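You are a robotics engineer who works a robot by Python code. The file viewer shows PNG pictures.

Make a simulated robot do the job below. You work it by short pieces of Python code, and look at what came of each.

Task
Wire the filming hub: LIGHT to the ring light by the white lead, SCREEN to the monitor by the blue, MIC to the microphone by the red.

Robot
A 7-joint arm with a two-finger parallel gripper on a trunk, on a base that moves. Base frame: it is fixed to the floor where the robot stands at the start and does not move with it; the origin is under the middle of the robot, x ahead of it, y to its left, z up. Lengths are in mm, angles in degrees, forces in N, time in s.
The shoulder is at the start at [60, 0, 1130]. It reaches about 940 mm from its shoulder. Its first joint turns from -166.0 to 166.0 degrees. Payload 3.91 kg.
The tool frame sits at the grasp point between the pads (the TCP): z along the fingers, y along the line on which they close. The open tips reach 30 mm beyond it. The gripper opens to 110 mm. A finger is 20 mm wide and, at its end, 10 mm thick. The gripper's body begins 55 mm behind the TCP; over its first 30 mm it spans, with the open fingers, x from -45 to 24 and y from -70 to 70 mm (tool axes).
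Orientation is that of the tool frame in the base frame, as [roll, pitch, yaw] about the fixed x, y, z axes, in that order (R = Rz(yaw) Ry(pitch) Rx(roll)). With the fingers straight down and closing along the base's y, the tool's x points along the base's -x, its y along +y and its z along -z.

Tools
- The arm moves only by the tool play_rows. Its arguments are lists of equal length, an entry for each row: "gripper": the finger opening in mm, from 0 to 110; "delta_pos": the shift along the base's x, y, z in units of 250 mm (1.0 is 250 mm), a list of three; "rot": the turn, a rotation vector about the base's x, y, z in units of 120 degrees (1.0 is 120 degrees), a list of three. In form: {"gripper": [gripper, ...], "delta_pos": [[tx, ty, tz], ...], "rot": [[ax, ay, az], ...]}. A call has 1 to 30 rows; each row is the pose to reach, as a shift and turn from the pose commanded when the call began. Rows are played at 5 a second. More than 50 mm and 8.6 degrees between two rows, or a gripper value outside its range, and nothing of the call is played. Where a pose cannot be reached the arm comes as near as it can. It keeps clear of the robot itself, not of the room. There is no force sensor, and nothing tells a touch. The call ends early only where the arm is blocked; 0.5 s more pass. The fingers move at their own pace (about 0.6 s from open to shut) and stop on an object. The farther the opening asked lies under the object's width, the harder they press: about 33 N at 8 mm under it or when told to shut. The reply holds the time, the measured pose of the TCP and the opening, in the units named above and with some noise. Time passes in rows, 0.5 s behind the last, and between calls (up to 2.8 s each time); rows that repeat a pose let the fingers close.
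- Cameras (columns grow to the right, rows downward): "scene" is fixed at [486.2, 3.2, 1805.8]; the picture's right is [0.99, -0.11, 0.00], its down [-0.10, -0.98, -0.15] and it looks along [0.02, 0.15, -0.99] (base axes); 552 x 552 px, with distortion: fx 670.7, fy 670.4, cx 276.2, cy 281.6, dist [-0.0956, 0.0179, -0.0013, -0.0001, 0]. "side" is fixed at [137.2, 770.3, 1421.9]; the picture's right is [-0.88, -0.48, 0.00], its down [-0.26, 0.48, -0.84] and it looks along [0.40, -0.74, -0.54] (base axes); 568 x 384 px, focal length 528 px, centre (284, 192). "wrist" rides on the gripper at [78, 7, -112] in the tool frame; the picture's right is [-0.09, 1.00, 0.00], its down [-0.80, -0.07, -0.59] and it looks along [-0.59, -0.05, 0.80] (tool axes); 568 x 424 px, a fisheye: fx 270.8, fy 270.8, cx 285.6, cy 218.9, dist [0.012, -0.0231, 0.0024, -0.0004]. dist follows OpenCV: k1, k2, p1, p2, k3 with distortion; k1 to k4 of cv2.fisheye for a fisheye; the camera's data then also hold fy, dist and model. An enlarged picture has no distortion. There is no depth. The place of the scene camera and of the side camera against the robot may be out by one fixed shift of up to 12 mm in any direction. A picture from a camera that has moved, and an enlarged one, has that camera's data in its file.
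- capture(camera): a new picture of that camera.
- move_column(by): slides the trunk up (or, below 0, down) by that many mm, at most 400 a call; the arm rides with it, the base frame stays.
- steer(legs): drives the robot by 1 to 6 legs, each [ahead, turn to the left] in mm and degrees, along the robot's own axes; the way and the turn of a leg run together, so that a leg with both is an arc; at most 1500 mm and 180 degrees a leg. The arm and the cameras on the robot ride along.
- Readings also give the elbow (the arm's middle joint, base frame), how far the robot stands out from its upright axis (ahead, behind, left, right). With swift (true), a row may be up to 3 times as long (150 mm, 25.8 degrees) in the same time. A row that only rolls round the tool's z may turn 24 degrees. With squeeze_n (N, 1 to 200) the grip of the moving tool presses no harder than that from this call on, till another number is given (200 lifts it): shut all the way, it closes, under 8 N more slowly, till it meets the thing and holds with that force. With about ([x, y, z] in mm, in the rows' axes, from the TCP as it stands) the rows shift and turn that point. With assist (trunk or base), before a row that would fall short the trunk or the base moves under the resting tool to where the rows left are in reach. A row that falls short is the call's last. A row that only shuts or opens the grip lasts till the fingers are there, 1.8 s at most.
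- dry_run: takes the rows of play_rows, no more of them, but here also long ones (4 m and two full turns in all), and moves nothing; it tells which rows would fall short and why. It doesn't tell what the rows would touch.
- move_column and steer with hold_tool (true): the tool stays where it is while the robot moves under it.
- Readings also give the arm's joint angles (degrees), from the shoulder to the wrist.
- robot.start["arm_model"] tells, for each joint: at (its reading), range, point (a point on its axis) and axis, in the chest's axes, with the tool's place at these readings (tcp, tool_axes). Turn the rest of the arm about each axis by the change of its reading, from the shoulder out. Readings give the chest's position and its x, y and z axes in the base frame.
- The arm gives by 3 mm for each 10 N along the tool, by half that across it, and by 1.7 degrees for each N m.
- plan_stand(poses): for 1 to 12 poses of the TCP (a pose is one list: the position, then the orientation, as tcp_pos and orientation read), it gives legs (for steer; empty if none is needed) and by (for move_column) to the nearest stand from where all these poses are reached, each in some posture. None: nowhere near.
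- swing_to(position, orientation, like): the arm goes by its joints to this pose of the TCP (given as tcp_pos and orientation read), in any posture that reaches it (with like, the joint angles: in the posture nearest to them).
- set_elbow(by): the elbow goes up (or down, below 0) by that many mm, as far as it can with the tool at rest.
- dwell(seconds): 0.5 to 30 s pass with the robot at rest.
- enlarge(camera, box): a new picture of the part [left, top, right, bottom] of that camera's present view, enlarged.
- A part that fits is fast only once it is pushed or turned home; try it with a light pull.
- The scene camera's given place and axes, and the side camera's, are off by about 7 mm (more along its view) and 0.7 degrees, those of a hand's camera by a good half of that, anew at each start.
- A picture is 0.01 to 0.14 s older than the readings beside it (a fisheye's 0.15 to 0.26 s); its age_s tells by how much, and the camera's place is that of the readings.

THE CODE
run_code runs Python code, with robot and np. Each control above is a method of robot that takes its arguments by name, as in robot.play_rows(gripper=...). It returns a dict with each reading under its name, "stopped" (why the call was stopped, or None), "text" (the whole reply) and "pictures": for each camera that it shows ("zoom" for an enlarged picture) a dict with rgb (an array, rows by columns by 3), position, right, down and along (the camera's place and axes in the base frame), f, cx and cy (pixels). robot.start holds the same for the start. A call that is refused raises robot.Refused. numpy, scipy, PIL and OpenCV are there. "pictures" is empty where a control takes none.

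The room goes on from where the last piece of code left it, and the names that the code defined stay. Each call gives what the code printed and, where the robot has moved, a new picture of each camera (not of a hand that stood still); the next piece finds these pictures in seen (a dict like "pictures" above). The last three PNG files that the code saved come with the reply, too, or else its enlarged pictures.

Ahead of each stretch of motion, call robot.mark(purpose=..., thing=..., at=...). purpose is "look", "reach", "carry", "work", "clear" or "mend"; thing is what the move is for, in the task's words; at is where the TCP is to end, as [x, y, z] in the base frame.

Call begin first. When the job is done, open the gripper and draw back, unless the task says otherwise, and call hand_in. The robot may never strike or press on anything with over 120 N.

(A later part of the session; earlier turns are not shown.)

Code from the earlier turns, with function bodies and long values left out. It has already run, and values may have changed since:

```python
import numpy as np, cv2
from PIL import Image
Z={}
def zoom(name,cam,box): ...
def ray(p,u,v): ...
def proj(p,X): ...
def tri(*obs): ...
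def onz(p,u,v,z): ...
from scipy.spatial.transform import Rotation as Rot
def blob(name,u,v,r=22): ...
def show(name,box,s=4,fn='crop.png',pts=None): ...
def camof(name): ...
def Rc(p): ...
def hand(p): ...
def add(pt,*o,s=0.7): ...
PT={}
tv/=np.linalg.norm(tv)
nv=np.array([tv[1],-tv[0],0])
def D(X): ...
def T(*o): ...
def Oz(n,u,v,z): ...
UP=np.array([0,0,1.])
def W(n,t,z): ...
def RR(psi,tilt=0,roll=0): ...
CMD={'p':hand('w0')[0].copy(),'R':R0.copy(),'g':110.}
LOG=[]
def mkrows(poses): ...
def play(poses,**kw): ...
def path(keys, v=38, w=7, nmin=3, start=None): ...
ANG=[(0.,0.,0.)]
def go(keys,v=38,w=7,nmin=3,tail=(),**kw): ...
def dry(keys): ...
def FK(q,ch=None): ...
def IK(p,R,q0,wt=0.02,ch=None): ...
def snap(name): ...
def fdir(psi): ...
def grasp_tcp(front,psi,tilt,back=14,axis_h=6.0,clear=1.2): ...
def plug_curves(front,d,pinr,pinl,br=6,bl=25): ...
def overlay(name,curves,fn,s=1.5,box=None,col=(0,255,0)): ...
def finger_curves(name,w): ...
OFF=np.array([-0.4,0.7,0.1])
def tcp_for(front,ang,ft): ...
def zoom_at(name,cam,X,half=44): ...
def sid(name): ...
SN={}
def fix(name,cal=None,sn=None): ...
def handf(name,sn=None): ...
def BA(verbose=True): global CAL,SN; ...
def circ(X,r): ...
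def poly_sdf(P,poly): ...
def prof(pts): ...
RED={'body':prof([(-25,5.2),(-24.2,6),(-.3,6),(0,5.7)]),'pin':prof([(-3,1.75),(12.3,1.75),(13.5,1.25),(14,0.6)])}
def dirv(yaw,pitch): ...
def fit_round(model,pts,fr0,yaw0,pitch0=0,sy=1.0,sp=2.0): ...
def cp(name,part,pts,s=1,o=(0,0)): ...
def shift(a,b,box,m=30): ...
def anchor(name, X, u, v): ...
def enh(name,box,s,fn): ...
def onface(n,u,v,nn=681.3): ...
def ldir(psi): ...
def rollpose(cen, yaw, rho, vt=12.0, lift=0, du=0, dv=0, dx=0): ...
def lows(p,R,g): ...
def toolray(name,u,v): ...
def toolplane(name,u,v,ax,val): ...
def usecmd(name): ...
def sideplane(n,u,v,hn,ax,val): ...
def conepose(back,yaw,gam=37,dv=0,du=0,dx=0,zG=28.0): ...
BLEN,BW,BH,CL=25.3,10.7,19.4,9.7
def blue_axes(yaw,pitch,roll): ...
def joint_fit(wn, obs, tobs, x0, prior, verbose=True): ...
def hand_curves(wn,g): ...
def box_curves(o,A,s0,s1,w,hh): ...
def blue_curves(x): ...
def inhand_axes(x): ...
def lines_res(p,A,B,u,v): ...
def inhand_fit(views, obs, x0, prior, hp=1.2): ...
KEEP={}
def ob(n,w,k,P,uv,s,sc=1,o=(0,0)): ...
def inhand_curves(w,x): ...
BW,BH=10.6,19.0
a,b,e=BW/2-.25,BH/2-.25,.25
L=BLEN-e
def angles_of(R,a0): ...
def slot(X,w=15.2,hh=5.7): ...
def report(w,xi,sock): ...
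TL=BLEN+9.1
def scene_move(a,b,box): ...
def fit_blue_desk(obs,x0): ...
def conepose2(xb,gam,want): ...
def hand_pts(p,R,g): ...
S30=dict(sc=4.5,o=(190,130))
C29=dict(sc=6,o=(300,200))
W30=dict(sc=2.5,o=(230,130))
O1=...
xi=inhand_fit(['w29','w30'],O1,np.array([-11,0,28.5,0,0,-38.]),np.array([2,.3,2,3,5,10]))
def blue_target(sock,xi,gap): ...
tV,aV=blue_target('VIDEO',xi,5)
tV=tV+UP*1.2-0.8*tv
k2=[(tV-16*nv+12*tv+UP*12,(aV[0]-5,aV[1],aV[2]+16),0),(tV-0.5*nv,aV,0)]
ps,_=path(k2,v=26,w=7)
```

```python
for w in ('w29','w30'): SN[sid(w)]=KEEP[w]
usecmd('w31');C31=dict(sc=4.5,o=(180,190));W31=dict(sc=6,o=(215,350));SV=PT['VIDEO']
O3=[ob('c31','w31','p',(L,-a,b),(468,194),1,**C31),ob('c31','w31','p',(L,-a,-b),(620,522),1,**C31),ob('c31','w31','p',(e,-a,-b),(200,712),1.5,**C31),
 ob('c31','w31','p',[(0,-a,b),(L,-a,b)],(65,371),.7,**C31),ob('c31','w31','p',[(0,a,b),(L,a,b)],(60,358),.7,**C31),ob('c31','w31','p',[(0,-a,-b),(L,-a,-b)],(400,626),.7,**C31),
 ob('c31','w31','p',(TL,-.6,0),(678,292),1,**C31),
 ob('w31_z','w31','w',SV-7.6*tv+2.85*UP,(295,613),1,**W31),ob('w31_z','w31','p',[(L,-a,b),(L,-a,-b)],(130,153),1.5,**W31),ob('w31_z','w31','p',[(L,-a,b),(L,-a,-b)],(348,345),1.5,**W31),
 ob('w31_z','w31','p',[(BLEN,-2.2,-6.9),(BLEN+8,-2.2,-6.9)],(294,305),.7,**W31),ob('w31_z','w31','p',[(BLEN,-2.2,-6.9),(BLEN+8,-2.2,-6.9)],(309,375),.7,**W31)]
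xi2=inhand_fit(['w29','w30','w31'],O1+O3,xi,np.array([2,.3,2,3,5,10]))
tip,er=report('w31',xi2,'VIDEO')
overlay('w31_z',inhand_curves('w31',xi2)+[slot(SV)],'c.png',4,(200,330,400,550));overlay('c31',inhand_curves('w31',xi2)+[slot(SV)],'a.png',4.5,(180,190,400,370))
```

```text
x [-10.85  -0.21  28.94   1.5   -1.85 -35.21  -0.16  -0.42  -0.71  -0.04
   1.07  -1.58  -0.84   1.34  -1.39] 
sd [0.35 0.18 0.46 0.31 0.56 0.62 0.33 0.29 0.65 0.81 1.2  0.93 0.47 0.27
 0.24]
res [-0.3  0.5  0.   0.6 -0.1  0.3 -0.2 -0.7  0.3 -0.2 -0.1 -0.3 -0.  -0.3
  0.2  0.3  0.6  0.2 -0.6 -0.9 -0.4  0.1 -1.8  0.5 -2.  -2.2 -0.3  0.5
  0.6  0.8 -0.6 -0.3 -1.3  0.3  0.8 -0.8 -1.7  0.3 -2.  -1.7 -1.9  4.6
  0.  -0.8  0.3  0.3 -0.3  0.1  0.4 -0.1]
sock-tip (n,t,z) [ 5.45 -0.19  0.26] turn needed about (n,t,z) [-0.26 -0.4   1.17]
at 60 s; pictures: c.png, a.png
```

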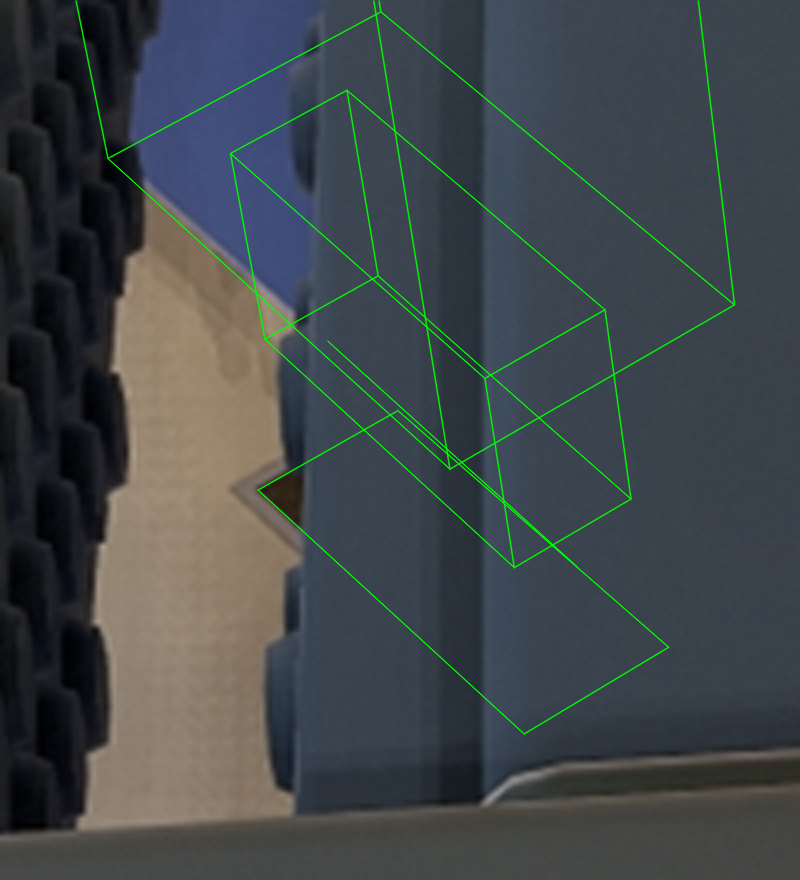

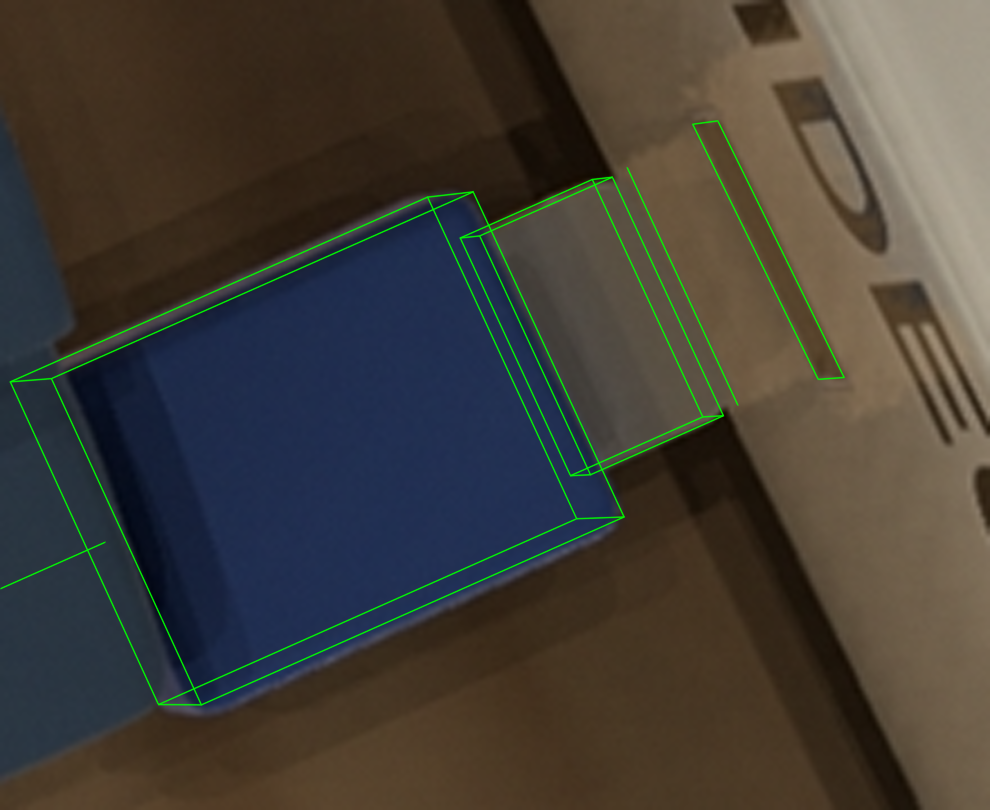

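```python
E=Rot.from_rotvec(np.radians(1.1*UP-0.35*tv)).as_matrix();h,R=handf('w31')
Rk=E@CMD['R'];p0=CMD['p']+(E@(h-tip)-(h-tip))-0.2*tv+0.25*UP
robot.mark(purpose='work',thing='blue plug into the monitor',at=(p0+14.3*nv).round(0).tolist())
r=play([(p0+s*nv,Rk,0) for s in (1.5,4,6.5,9,11.5,14)])
def scene_move(a_,b_,box,X=None):
    du,dv,c=shift(a_,b_,box,80);X=PT['VIDEO'] if X is None else X;p=fix(a_);J=(proj(p,np.array([X+nv,X+tv]))-proj(p,X)).T;return np.linalg.solve(J,[du,dv]),c
snap('w32');zoom('w32_z','wrist',[230,165,330,265]);zoom_at('c32','scene',PT['VIDEO']-20*nv,46)
print('plug moved (n,t)',scene_move('c31','c32',(210,290,265,356)),'box',shift('c31','c32',(400,370,520,460)))
```

```text
clock: 61.4
tcp_pos: [670.0, 5.5, 847.9]
orientation: [-125.3, 2.0, -162.0]
gripper_width: 6.3
joint angles: [-53.3, 91.3, -66.3, 81.9, 25.4, 38.2, -3.7]
elbow: [313.3, 283.7, 1105.9]
joints allow a turn about the tool's z of: [200.0, -220.0]
trunk travel left (down, up): [-575.0, 35.0]
robot x, y, heading: [-0.4, 0.8, 0.1]
stands out: [699.0, 255.0, 360.0, 258.0]
chest position: [-1.1, 0.1, 1127.6]
chest axes: [[1.0, -0.0005, 0.0007], [0.0005, 1.0, 0.0], [-0.0007, 0.0, 1.0]]
cmd [673.64   7.54 847.79] read-cmd [-3.64 -2.04  0.11] []
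hand [669.11   6.88 848.86] hand-cmd [-4.53 -0.66  1.07] rot err [-0.34  0.27 -0.59] read-hand(tool) [-0.38 -0.12  1.86]
w32_z 5.53 times; it has an f, cx and cy of its own 1497.9 316.3 306.5 (568, 568, 3)
c32 5.85 times; it has an f, cx and cy of its own 3924.9 -633.1 -277.3 (552, 552, 3)
plug moved (n,t) (array([ 9.81, -1.71]), 0.95) box (np.float64(0.1), np.float64(0.02), 1.0)
at 61 s; pictures: scene, wrist, side, 215_zoom.png, 216_zoom.png
```

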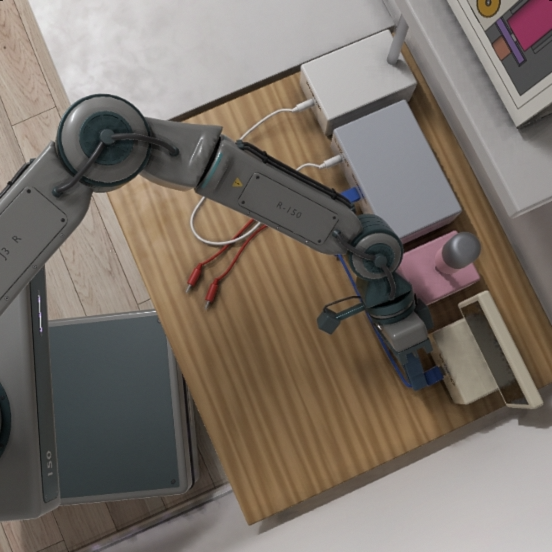

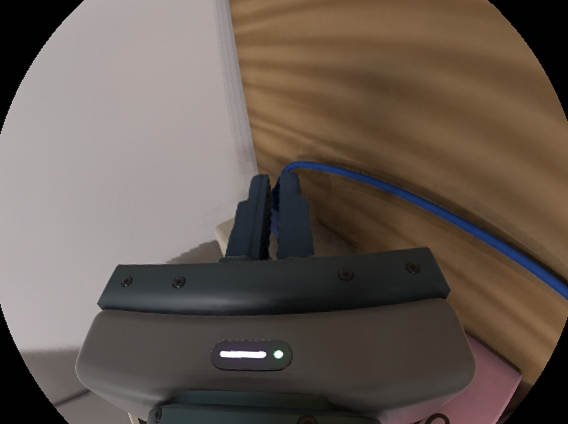

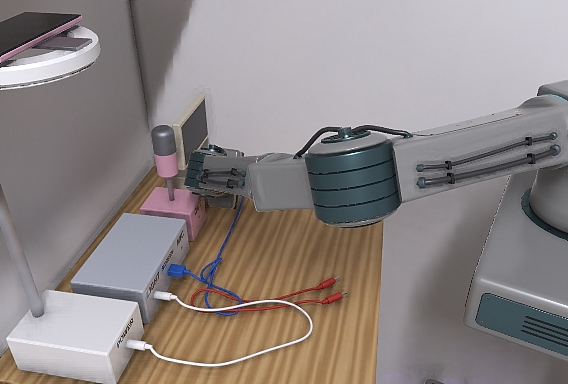

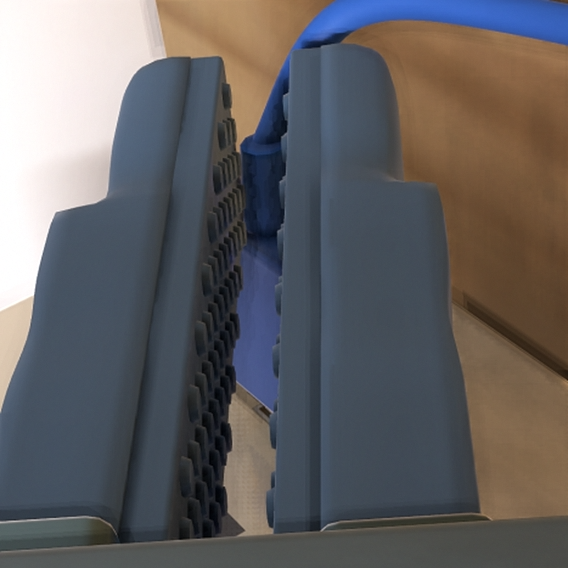

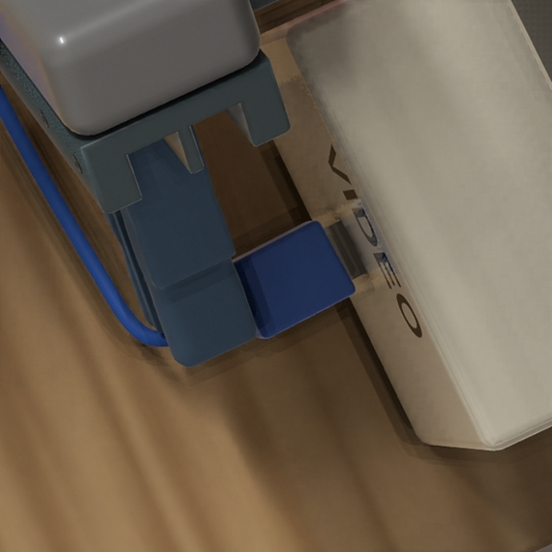

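```python
r=play([(p0+s*nv,Rk,0) for s in (16,18,20,21.3,21.3,17.5,14.4,13.2)])
zoom_at('c33','scene',PT['VIDEO']-20*nv,46)
print('plug moved (n,t)',scene_move('c31','c33',(210,290,265,356)),'box',shift('c31','c33',(400,370,520,460)))
zoom('c33_r','scene',[160,232,252,324]);zoom('s33_r','side',[270,252,362,314])
```

```text
clock: 63.5
tcp_pos: [672.6, 7.1, 847.3]
orientation: [-125.2, 2.4, -161.4]
gripper_width: 6.3
joint angles: [-53.3, 91.3, -66.2, 81.9, 25.3, 37.5, -3.5]
elbow: [315.5, 282.9, 1105.8]
joints allow a turn about the tool's z of: [200.0, -220.0]
trunk travel left (down, up): [-575.0, 35.0]
robot x, y, heading: [-0.1, 0.8, 0.1]
stands out: [701.0, 255.0, 360.0, 258.0]
chest position: [1.2, 0.3, 1128.0]
chest axes: [[1.0, 0.0004, -0.0001], [-0.0004, 1.0, -0.0001], [0.0001, 0.0001, 1.0]]
cmd [672.88   7.3  847.79] read-cmd [-0.28 -0.2  -0.49] []
c33 5.85 times; it has an f, cx and cy of its own 3924.9 -633.1 -277.3 (552, 552, 3)
plug moved (n,t) (array([13.92, -0.78]), 0.97) box (np.float64(0.07), np.float64(0.03), 1.0)
c33_r 5.98 times; it has an f, cx and cy of its own 4007.5 696.7 297.3 (552, 552, 3)
s33_r 6.17 times; it has an f, cx and cy of its own 3256.8 86.4 -369.8 (384, 568, 3)
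at 63 s; pictures: scene, wrist, side, 219_zoom.png, 220_zoom.png, 221_zoom.png
```

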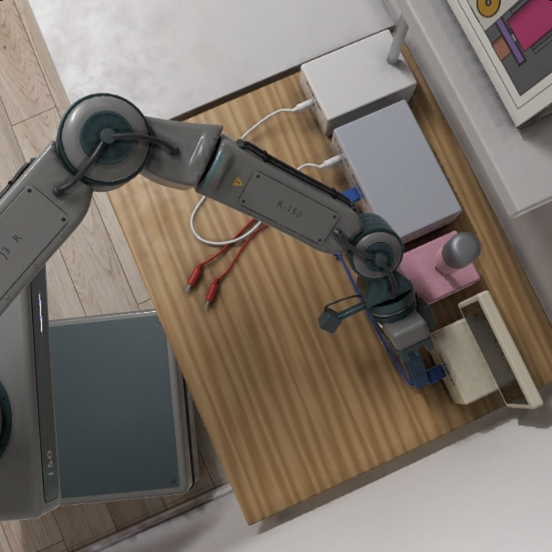

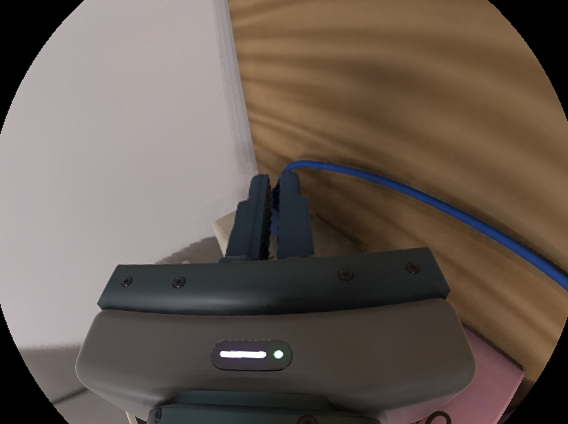

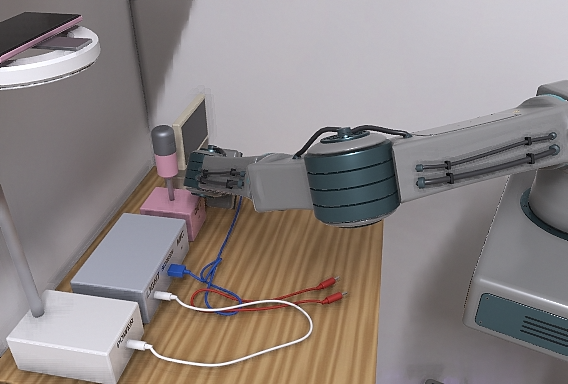

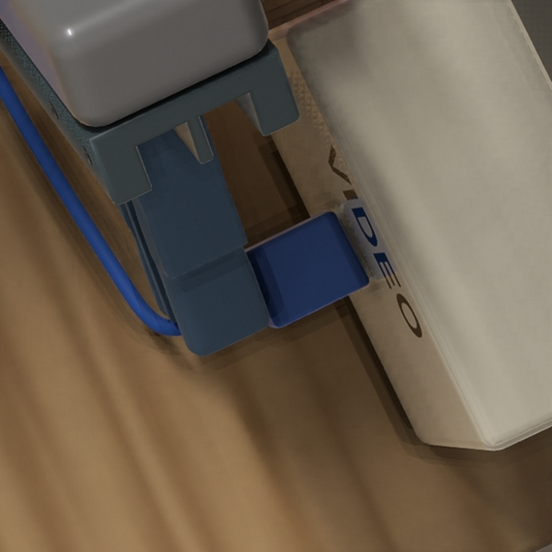

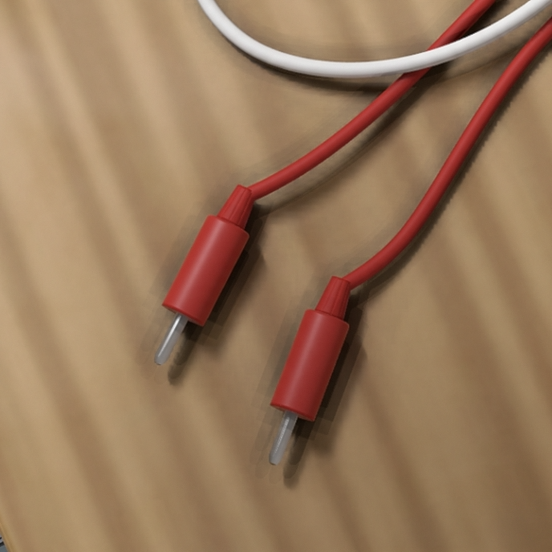

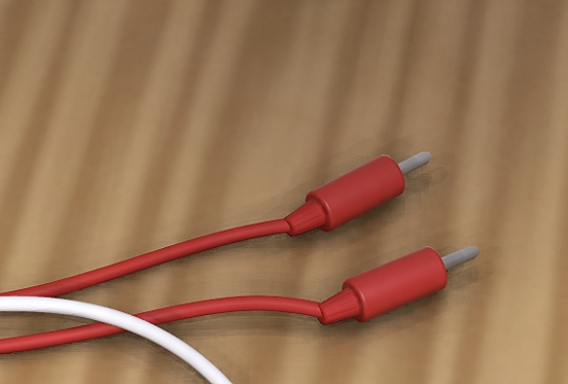

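```python
def seated(sock): return np.r_[PT[sock]-BLEN*nv,18,0,-90]
BH=19.8
def top(sock):
    x_=seated(sock);return box_curves(x_[:3],blue_axes(*x_[3:]),0,BLEN,BW,BH)
overlay('c33',top('VIDEO'),'a.png',5,(230,185,400,345));overlay('c27',top('SCREEN'),'b.png',5,(230,185,400,345))
snap('w33');zoom('w33_z','wrist',[230,165,330,265])
enh('w33_z',(215,350,305,510),4,'c.png')
```

```text
hand [672.83   8.33 847.85] hand-cmd [-0.05  1.03  0.06] rot err [-0.22 -0.11  0.08] read-hand(tool) [ 0.63 -0.2   1.19]
w33_z 5.53 times; it has an f, cx and cy of its own 1497.9 316.3 306.5 (568, 568, 3)
at 63 s; pictures: a.png, b.png, c.png
```

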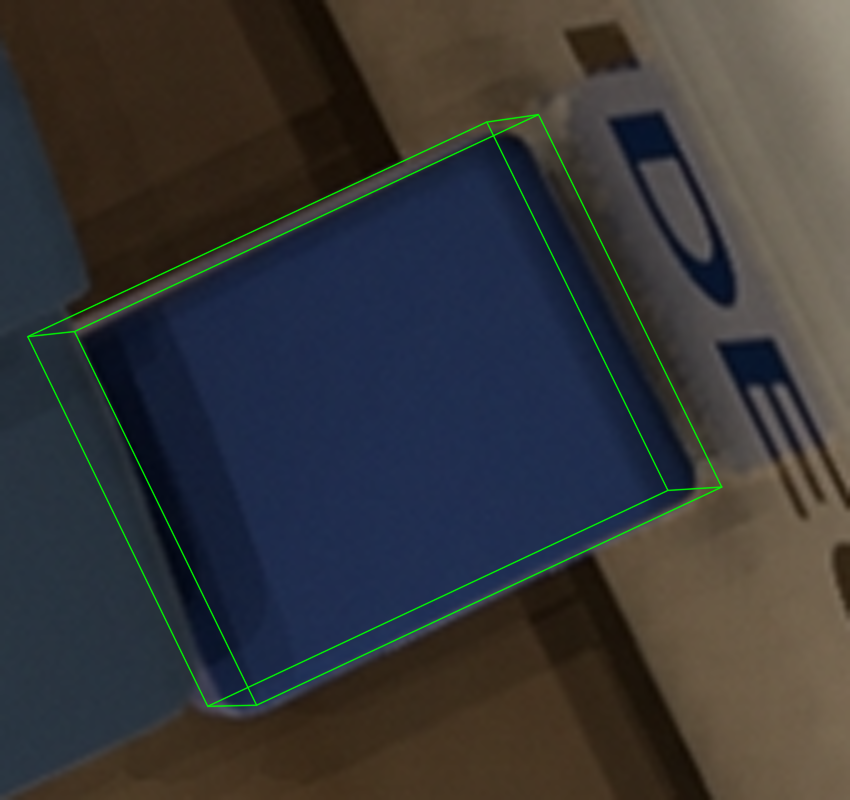

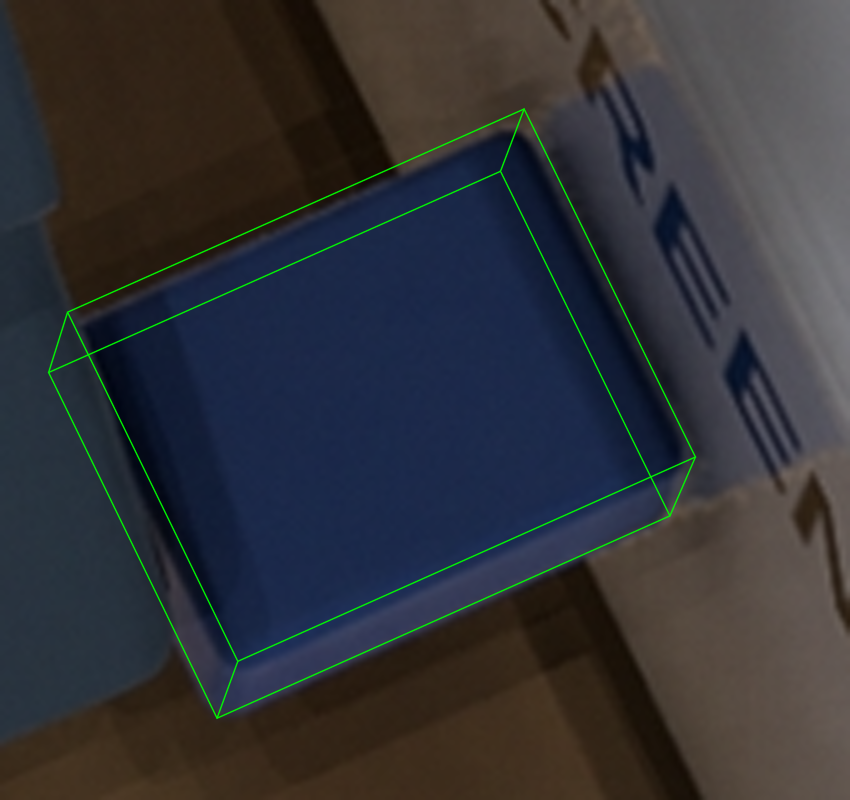

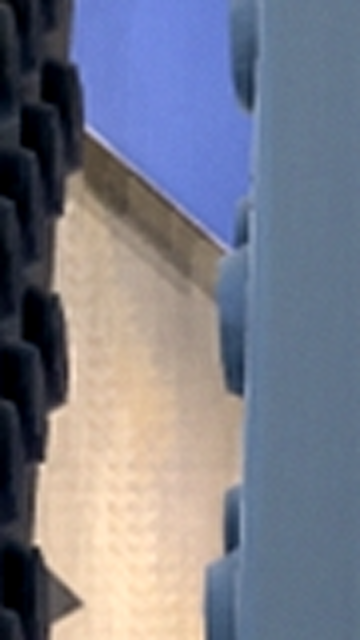

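```python
r=play([(p0+s*nv,Rk,0) for s in (17,20.5,22.5,23.5,23.5)])
zoom_at('c34','scene',PT['VIDEO']-20*nv,46)
print('plug moved (n,t)',scene_move('c31','c34',(210,290,265,356)),'front',scene_move('c33','c34',(305,205,368,300)),'box',shift('c31','c34',(400,370,520,460)))
overlay('c34',top('VIDEO'),'a.png',5,(230,185,400,345))
```

```text
clock: 64.6
tcp_pos: [674.5, 8.2, 846.8]
orientation: [-125.5, 1.2, -162.7]
gripper_width: 6.3
joint angles: [-52.2, 91.5, -66.3, 79.5, 24.8, 40.4, -3.1]
elbow: [320.3, 281.2, 1108.0]
joints allow a turn about the tool's z of: [200.0, -220.0]
trunk travel left (down, up): [-575.0, 35.0]
robot x, y, heading: [-0.6, 0.8, 0.1]
stands out: [705.0, 255.0, 354.0, 258.0]
chest position: [-2.4, -1.2, 1128.2]
chest axes: [[1.0, -0.0005, 0.0016], [0.0005, 1.0, 0.0002], [-0.0016, -0.0002, 1.0]]
cmd [682.67  10.48 847.79] read-cmd [-8.17 -2.28 -0.99] []
c34 5.85 times; it has an f, cx and cy of its own 3924.9 -633.1 -277.3 (552, 552, 3)
plug moved (n,t) (array([14.31, -1.37]), 0.96) front (array([ 0.03, -0.27]), 0.97) box (np.float64(0.06), np.float64(0.05), 1.0)
at 65 s; pictures: scene, wrist, side, a.png
```

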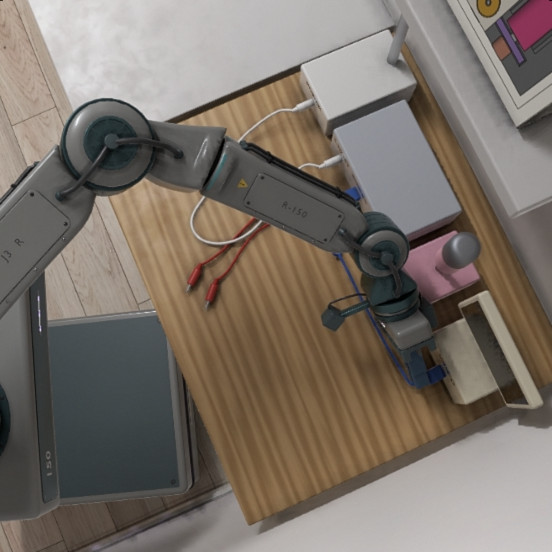

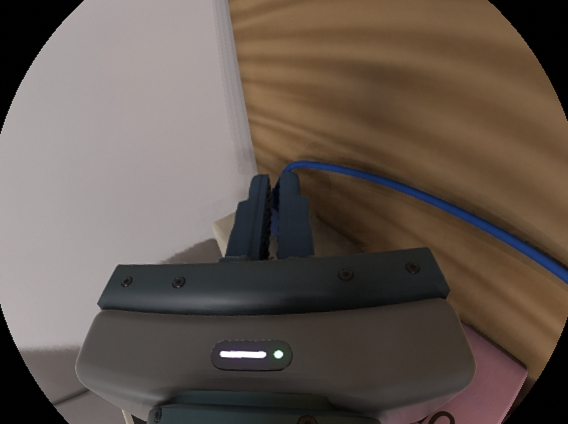

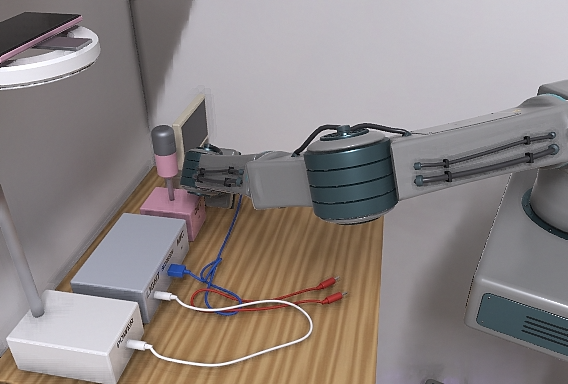

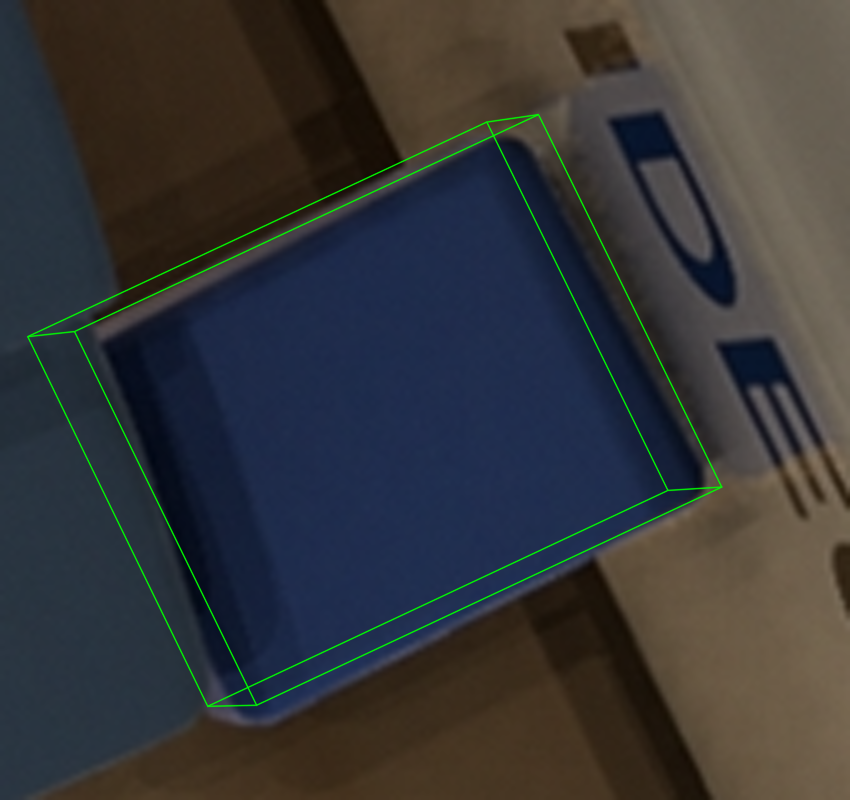

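```python
zoom('c34_r','scene',[160,232,252,324]);print(shift('c33_r','c34_r',(260,270,360,470)))
pts2=cp('c33_r','body',[(299,330),(277,388),(345,337),(323,397),(280,409),(305,420)])+cp('c33_r','pin',[(280,430),(293,435),(273,465)])+cp('s33_r','body',[(330,181),(370,162),(345,221),(388,200)])+cp('s33_r','pin',[(415,156),(418,168),(431,156)])
xr2=fit_round(RED,pts2,np.array([385,135,804.6]),-115,0,sy=10,sp=1);print('r2',xr2)
pts1=cp('c33_r','body',[(197,235),(170,288),(240,252),(212,305),(172,311),(195,324)])+cp('c33_r','pin',[(168,333),(179,339),(158,365)])+cp('s33_r','body',[(365,272),(410,252),(385,313),(430,295)])+cp('s33_r','pin',[(462,250),(464,262),(479,250)])
xr1=fit_round(RED,pts1,np.array([360,165,804.6]),-122,0,sy=10,sp=1);print('r1',xr1)
gr=grasp_tcp(xr2[:3]+[0.3,0,0],xr2[3],11,clear=1.6)
pn=p0+14.2*nv;a0=angles_of(Rk,aV)
keys=[(pn-Rk[:,2]*18-5*nv,a0,18),(W(590,-135,900),(-8,3,-34),24),(W(470,-10,895),(-85,9,-5),30),(gr-OFF+UP*16,(xr2[3],11,0),30)]
ps,_=path(keys,v=32,w=7.8,start=(pn,a0,16));print(len(ps),robot.dry_run(**mkrows([(pn,Rk,0)]+ps))['text'])
q=np.array(LOG[-1]['joint angles'])
for i,(p_,R_,g_) in enumerate(ps):
    q,e_=IK(p_,R_,q)
    if i%3==0 or i==len(ps)-1:
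        Q=hand_pts(p_,R_,g_);print(D(p_).round(0),'nmax',Q[:,0].max().round(0),'z',Q[Q[:,0].argmax(),2].round(0),'zmin',Q[:,2].min().round(0),q.round(0),FK(q)[2][3].round(0))
```

```text
c34_r 5.98 times; it has an f, cx and cy of its own 4007.5 696.7 297.3 (552, 552, 3)
(np.float64(-0.01), np.float64(-0.02), 1.0)
resid mm [-0.19  0.05 -0.18 -0.27 -0.06  0.43 -0.06  0.04 -0.04 -0.07 -0.31 -0.4
 -0.19 -0.16 -0.07 -0.14] sd [0.1  0.13 0.19 0.47 0.84]
r2 [ 387.19  141.53  804.93 -115.59   -1.13]
resid mm [-0.2   0.14  0.01 -0.62 -2.8  -2.4  -0.13 -0.24 -1.34 -0.01  0.18 -0.11
  0.25 -0.5   0.07 -1.24] sd [0.21 0.31 0.25 0.66 0.8 ]
r1 [ 360.29  166.1   805.2  -121.07   -0.44]
25 every row is in reach
[ 642. -198.  850.] nmax 686.0 z 874.0 zmin 817.0 [-54.  91. -66.  82.  25.  38.  -4.] [ 313.  285. 1108.]
[ 623. -167.  877.] nmax 671.0 z 926.0 zmin 842.0 [-57.  85. -65.  87.  26.  42.  -4.] [ 296.  299. 1146.]
[ 595. -140.  899.] nmax 658.0 z 967.0 zmin 862.0 [-54.  76. -63.  88.  32.  54.  -1.] [ 306.  281. 1207.]
[ 561. -104.  900.] nmax 639.0 z 972.0 zmin 862.0 [-55.  70. -61.  94.  41.  60.  10.] [ 297.  278. 1239.]
[528. -69. 899.] nmax 610.0 z 985.0 zmin 862.0 [-59.  67. -62. 103.  50.  59.  23.] [ 273.  287. 1263.]
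[497. -36. 897.] nmax 570.0 z 994.0 zmin 862.0 [-65.  65. -63. 112.  59.  57.  38.] [ 238.  305. 1275.]
[464.  -5. 893.] nmax 536.0 z 989.0 zmin 860.0 [-73.  65. -66. 119.  66.  56.  58.] [ 196.  326. 1274.]
[436.  20. 862.] nmax 536.0 z 980.0 zmin 831.0 [-78.  69. -64. 123.  72.  55.  76.] [ 169.  345. 1250.]
[426.  28. 848.] nmax 535.0 z 966.0 zmin 817.0 [-79.  71. -63. 124.  75.  55.  84.] [ 162.  351. 1239.]
at 65 s; pictures: scene, wrist, side, 228_zoom.png
```

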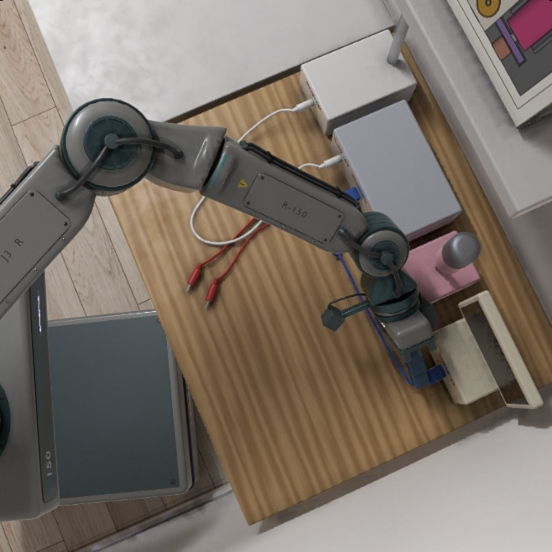

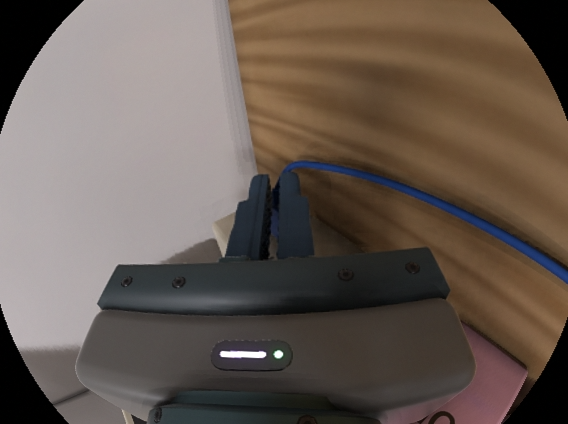

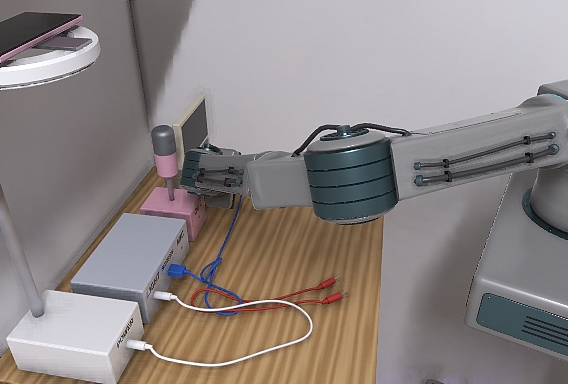

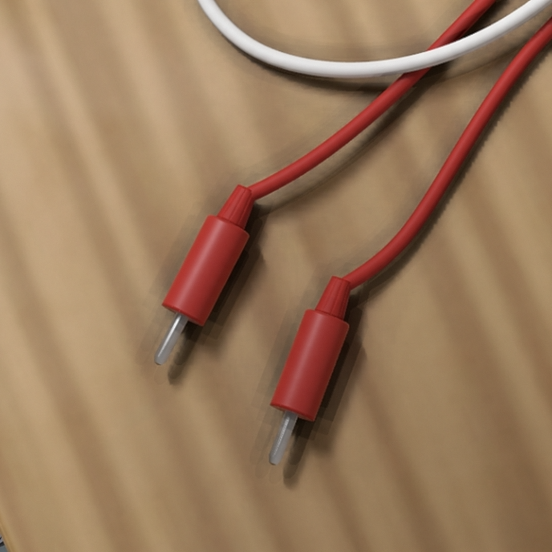

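```python
robot.mark(purpose='clear',thing='blue plug in the monitor',at=keys[0][0].round(0).tolist())
r=play([(p0+18.5*nv,Rk,0),(pn,Rk,0),(pn,Rk,16)]);ANG[0]=a0
keys=[(pn-Rk[:,2]*18-2*nv+3*UP,a0,16),(W(590,-135,900),(-8,3,-34),22),(W(470,-10,895),(-85,9,-5),26),(gr-OFF+UP*16.5,(xr2[3],11,0),26)]
robot.mark(purpose='reach',thing='red lead, first plug',at=gr.round(0).tolist())
ps,a_=path(keys,v=32,w=7.8);ps.append((ps[-1][0]-UP*1.0,ps[-1][1],26));r=play(ps);ANG[0]=a_
snap('w35');usecmd('w35');zoom('w35_z','wrist',[225,140,315,230]);zoom('s35_r','side',[270,240,362,302]);zoom('s35_v','side',[175,150,267,212]);zoom('c35','scene',[260,150,420,310])
```

```text
clock: 65.8
tcp_pos: [674.1, 9.2, 846.3]
orientation: [-125.3, 2.3, -161.3]
gripper_width: 15.7
joint angles: [-53.1, 91.0, -66.0, 81.6, 25.0, 37.7, -3.4]
elbow: [314.5, 283.9, 1102.7]
joints allow a turn about the tool's z of: [200.0, -220.0]
trunk travel left (down, up): [-575.0, 35.0]
robot x, y, heading: [-0.2, 0.8, 0.1]
stands out: [702.0, 255.0, 360.0, 258.0]
chest position: [0.1, -0.8, 1129.5]
chest axes: [[1.0, 0.0004, -0.0001], [-0.0004, 1.0, -0.0002], [0.0001, 0.0002, 1.0]]
cmd [673.83   7.61 847.79] read-cmd [ 0.27  1.59 -1.49] []
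clock: 71.2
tcp_pos: [396.7, 158.8, 847.8]
orientation: [-179.9, 10.9, 64.1]
gripper_width: 25.1
joint angles: [-79.4, 71.3, -63.1, 124.0, 75.4, 55.9, 83.2]
elbow: [160.5, 351.2, 1235.6]
joints allow a turn about the tool's z of: [90.0, -360.0]
trunk travel left (down, up): [-575.0, 35.0]
robot x, y, heading: [-0.3, 0.8, 0.1]
stands out: [472.0, 255.0, 436.0, 258.0]
chest position: [0.1, 1.1, 1129.8]
chest axes: [[1.0, 0.0, -0.0002], [0.0, 1.0, -0.0003], [0.0002, 0.0003, 1.0]]
cmd [396.2  158.18 847.86] read-cmd [ 0.5   0.62 -0.06] []
hand [393.56 159.32 848.47] hand-cmd [-2.64  1.14  0.62] rot err [ 0.07 -0.03 -0.22] read-hand(tool) [1.01 3.06 0.49]
w35_z 6.05 times; it has an f, cx and cy of its own 1639.1 383.7 499.1 (568, 568, 3)
s35_r 6.17 times; it has an f, cx and cy of its own 3256.8 86.4 -295.7 (384, 568, 3)
s35_v 6.17 times; it has an f, cx and cy of its own 3256.8 673.0 259.9 (384, 568, 3)
c35 3.42 times; it has an f, cx and cy of its own 2296.6 55.6 453.9 (552, 552, 3)
at 71 s; pictures: scene, wrist, side, 235_zoom.png, 236_zoom.png, 237_zoom.png
```

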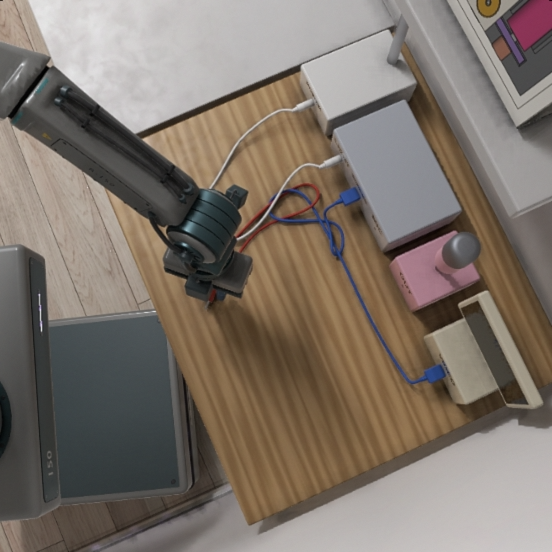

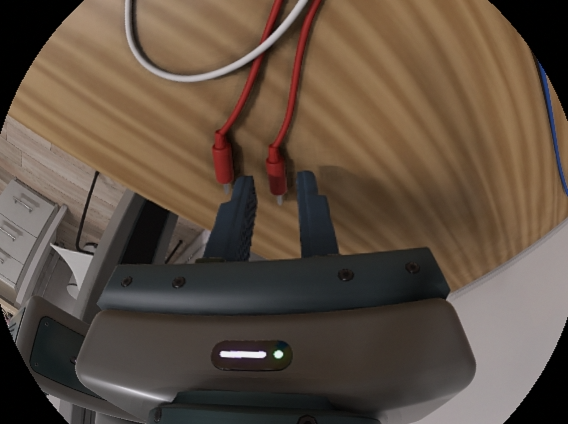

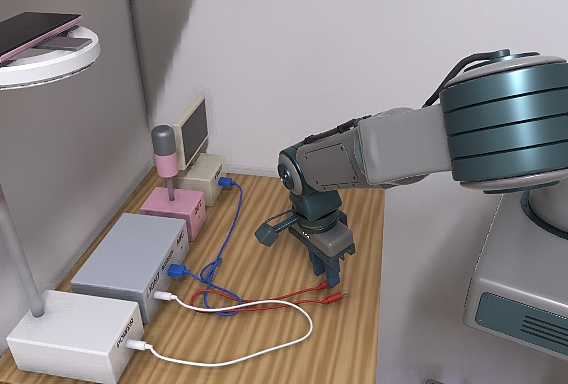

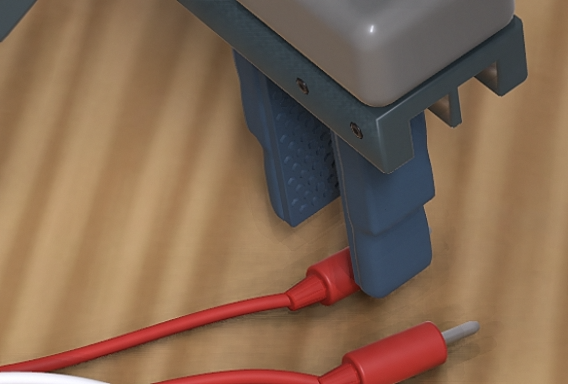

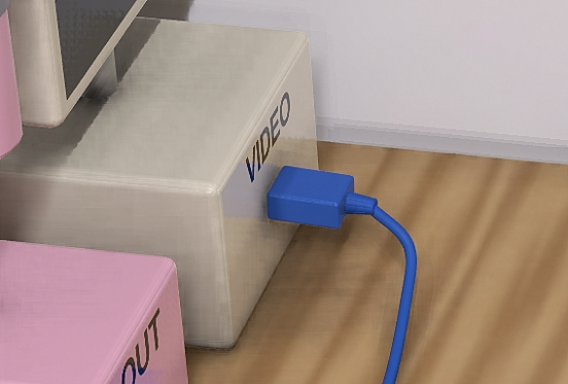

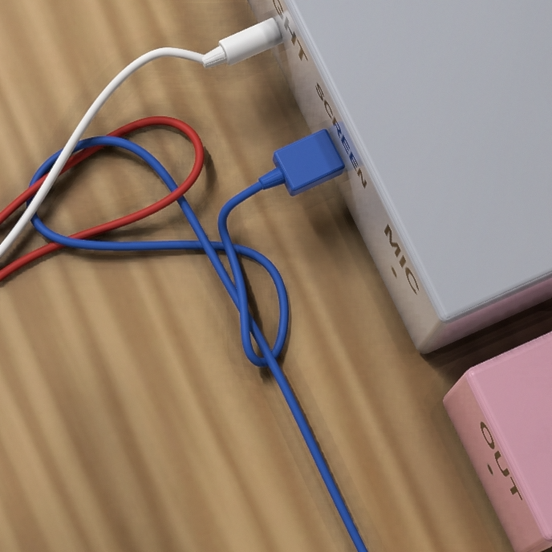

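```python
cu=plug_curves(xr2[:3],dirv(xr2[3],0),1.75,14)+hand_curves('w35',25.1)
overlay('w35_z',cu,'a.png',1.5);overlay('s35_r',cu,'b.png',3,(240,160,500,340))
zoom('s35_c','side',[150,235,270,316])
Image.fromarray(Z['s35_c']['rgb']).save('c.png')
for q in [(288,300),(262,362),(222,215),(180,197),(200,140),(40,225)]: print(q,D(Oz('c35',*q,808)))
```

```text
s35_c 4.73 times; it has an f, cx and cy of its own 2496.9 634.3 -203.2 (384, 568, 3)
(288, 300) [638.17  19.05 808.  ]
(262, 362) [615.74  -1.44 808.  ]
(222, 215) [628.1   66.26 808.  ]
(180, 197) [614.59  81.52 808.  ]
(200, 140) [633.86 101.63 808.  ]
(40, 225) [552.5   95.81 808.  ]
at 71 s; pictures: a.png, b.png, c.png
```

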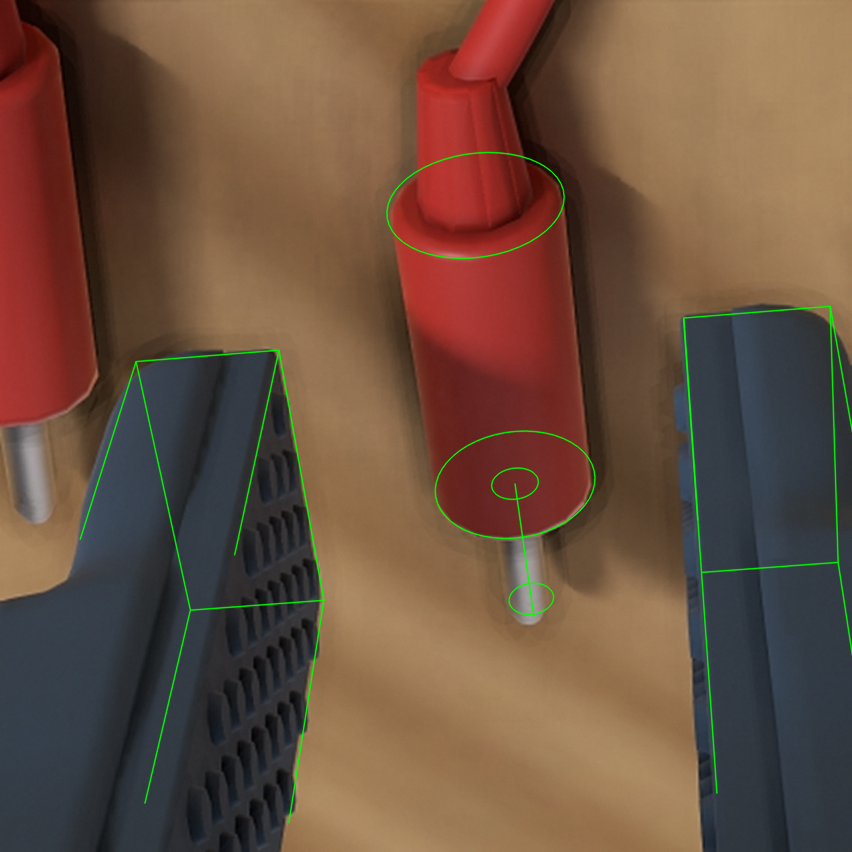

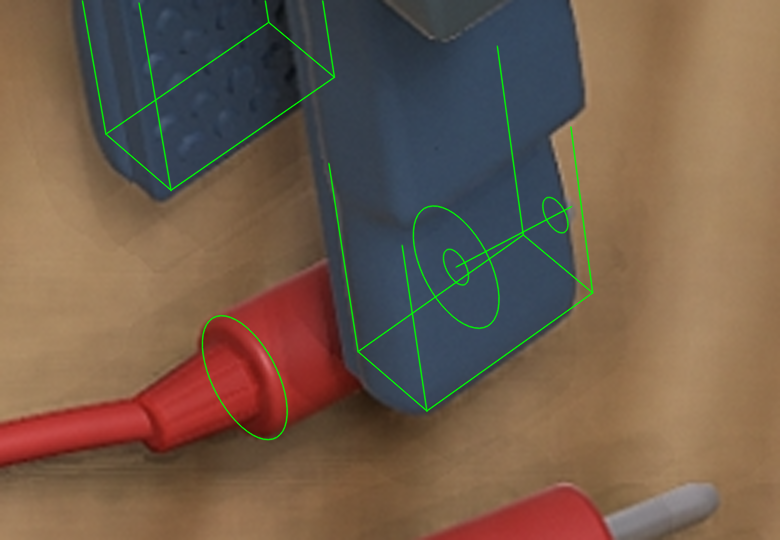

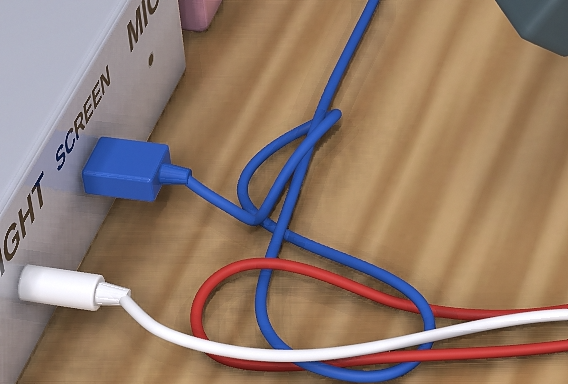

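```python
r=go([(gr-OFF,(xr2[3],11,0),22)],v=10,nmin=3,tail=[0])
snap('w36');usecmd('w36');zoom('w36_z','wrist',[225,150,315,240])
print(r['gripper_width'])
if 9.5<r['gripper_width']<12:
    h,R=handf('w36');FTr=R.T@(xr2[:3]+UP*0.9-h);FTr[1]=-0.3;print('front in tool',FTr)
    aM=(18,11,0);tM=tcp_for(PT['MIC']-19*nv,aM,FTr)+UP*0.8-0.8*tv
    pc=CMD['p'].copy();print(D(pc),D(tM))
    keys=[(pc+UP*26+4*nv-6*tv,(xr2[3]+8,11,0),0),(W(520,-18,880),(-42,11,0),0),(tM-34*nv-6*tv+UP*9,(10,11,0),0),(tM-0.5*nv,aM,0)]
    ps,a_=path(keys,v=30,w=7.8);ps.append((tM,ps[-1][1],0));print(len(ps),robot.dry_run(**mkrows(ps))['text'])
    robot.mark(purpose='carry',thing='red lead to MIC on the hub',at=tM.round(0).tolist())
    r=play(ps);ANG[0]=a_
    snap('w37');usecmd('w37');zoom('w37_z','wrist',[235,160,325,250]);zoom_at('s37','side',PT['MIC']-14*nv,46)
```

```text
4 rows
clock: 72.6
tcp_pos: [395.5, 158.5, 833.2]
orientation: [-179.9, 11.0, 64.2]
gripper_width: 10.3
joint angles: [-78.5, 72.5, -61.2, 123.4, 77.0, 54.7, 82.7]
elbow: [166.8, 353.6, 1223.0]
joints allow a turn about the tool's z of: [90.0, -360.0]
trunk travel left (down, up): [-575.0, 35.0]
robot x, y, heading: [-0.3, 0.8, 0.1]
stands out: [472.0, 255.0, 437.0, 258.0]
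chest position: [-0.1, 1.0, 1129.8]
chest axes: [[1.0, 0.0, 0.0], [0.0, 1.0, -0.0002], [0.0, 0.0002, 1.0]]
cmd [396.2  158.18 832.36] read-cmd [-0.7   0.32  0.84] []
hand [393.47 159.53 833.33] hand-cmd [-2.73  1.35  0.97] rot err [ 0.2   0.01 -0.23] read-hand(tool) [-0.02  2.28  0.13]
w36_z 6.10 times; it has an f, cx and cy of its own 1653.1 384.1 436.5 (568, 568, 3)
10.3
front in tool [-13.93  -0.3   29.83]
[425.69  27.93 832.36] [642.9    6.3  857.79]
23 every row is in reach
clock: 77.5
tcp_pos: [608.8, 204.8, 857.3]
orientation: [-179.9, 10.9, -162.1]
gripper_width: 10.3
joint angles: [-52.9, 65.2, -48.4, 94.5, 71.5, 42.6, -46.4]
elbow: [297.2, 270.3, 1264.8]
joints allow a turn about the tool's z of: [220.0, -220.0]
trunk travel left (down, up): [-575.0, 35.0]
robot x, y, heading: [-0.3, 0.8, 0.1]
stands out: [645.0, 255.0, 347.0, 258.0]
chest position: [-0.1, 1.0, 1129.9]
chest axes: [[1.0, 0.0, 0.0], [0.0, 1.0, -0.0001], [0.0, 0.0001, 1.0]]
cmd [609.45 204.77 857.79] read-cmd [-0.65  0.03 -0.49] []
hand [608.43 204.89 857.29] hand-cmd [-1.02  0.12 -0.49] rot err [-0.16  0.33 -0.07] read-hand(tool) [-0.32 -0.2   0.05]
w37_z 6.16 times; it has an f, cx and cy of its own 1667.2 320.0 373.2 (568, 568, 3)
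s37 6.17 times; it has an f, cx and cy of its own 3256.8 870.5 -153.7 (384, 568, 3)
at 77 s; pictures: scene, wrist, side, 242_zoom.png, 246_zoom.png, 247_zoom.png
```

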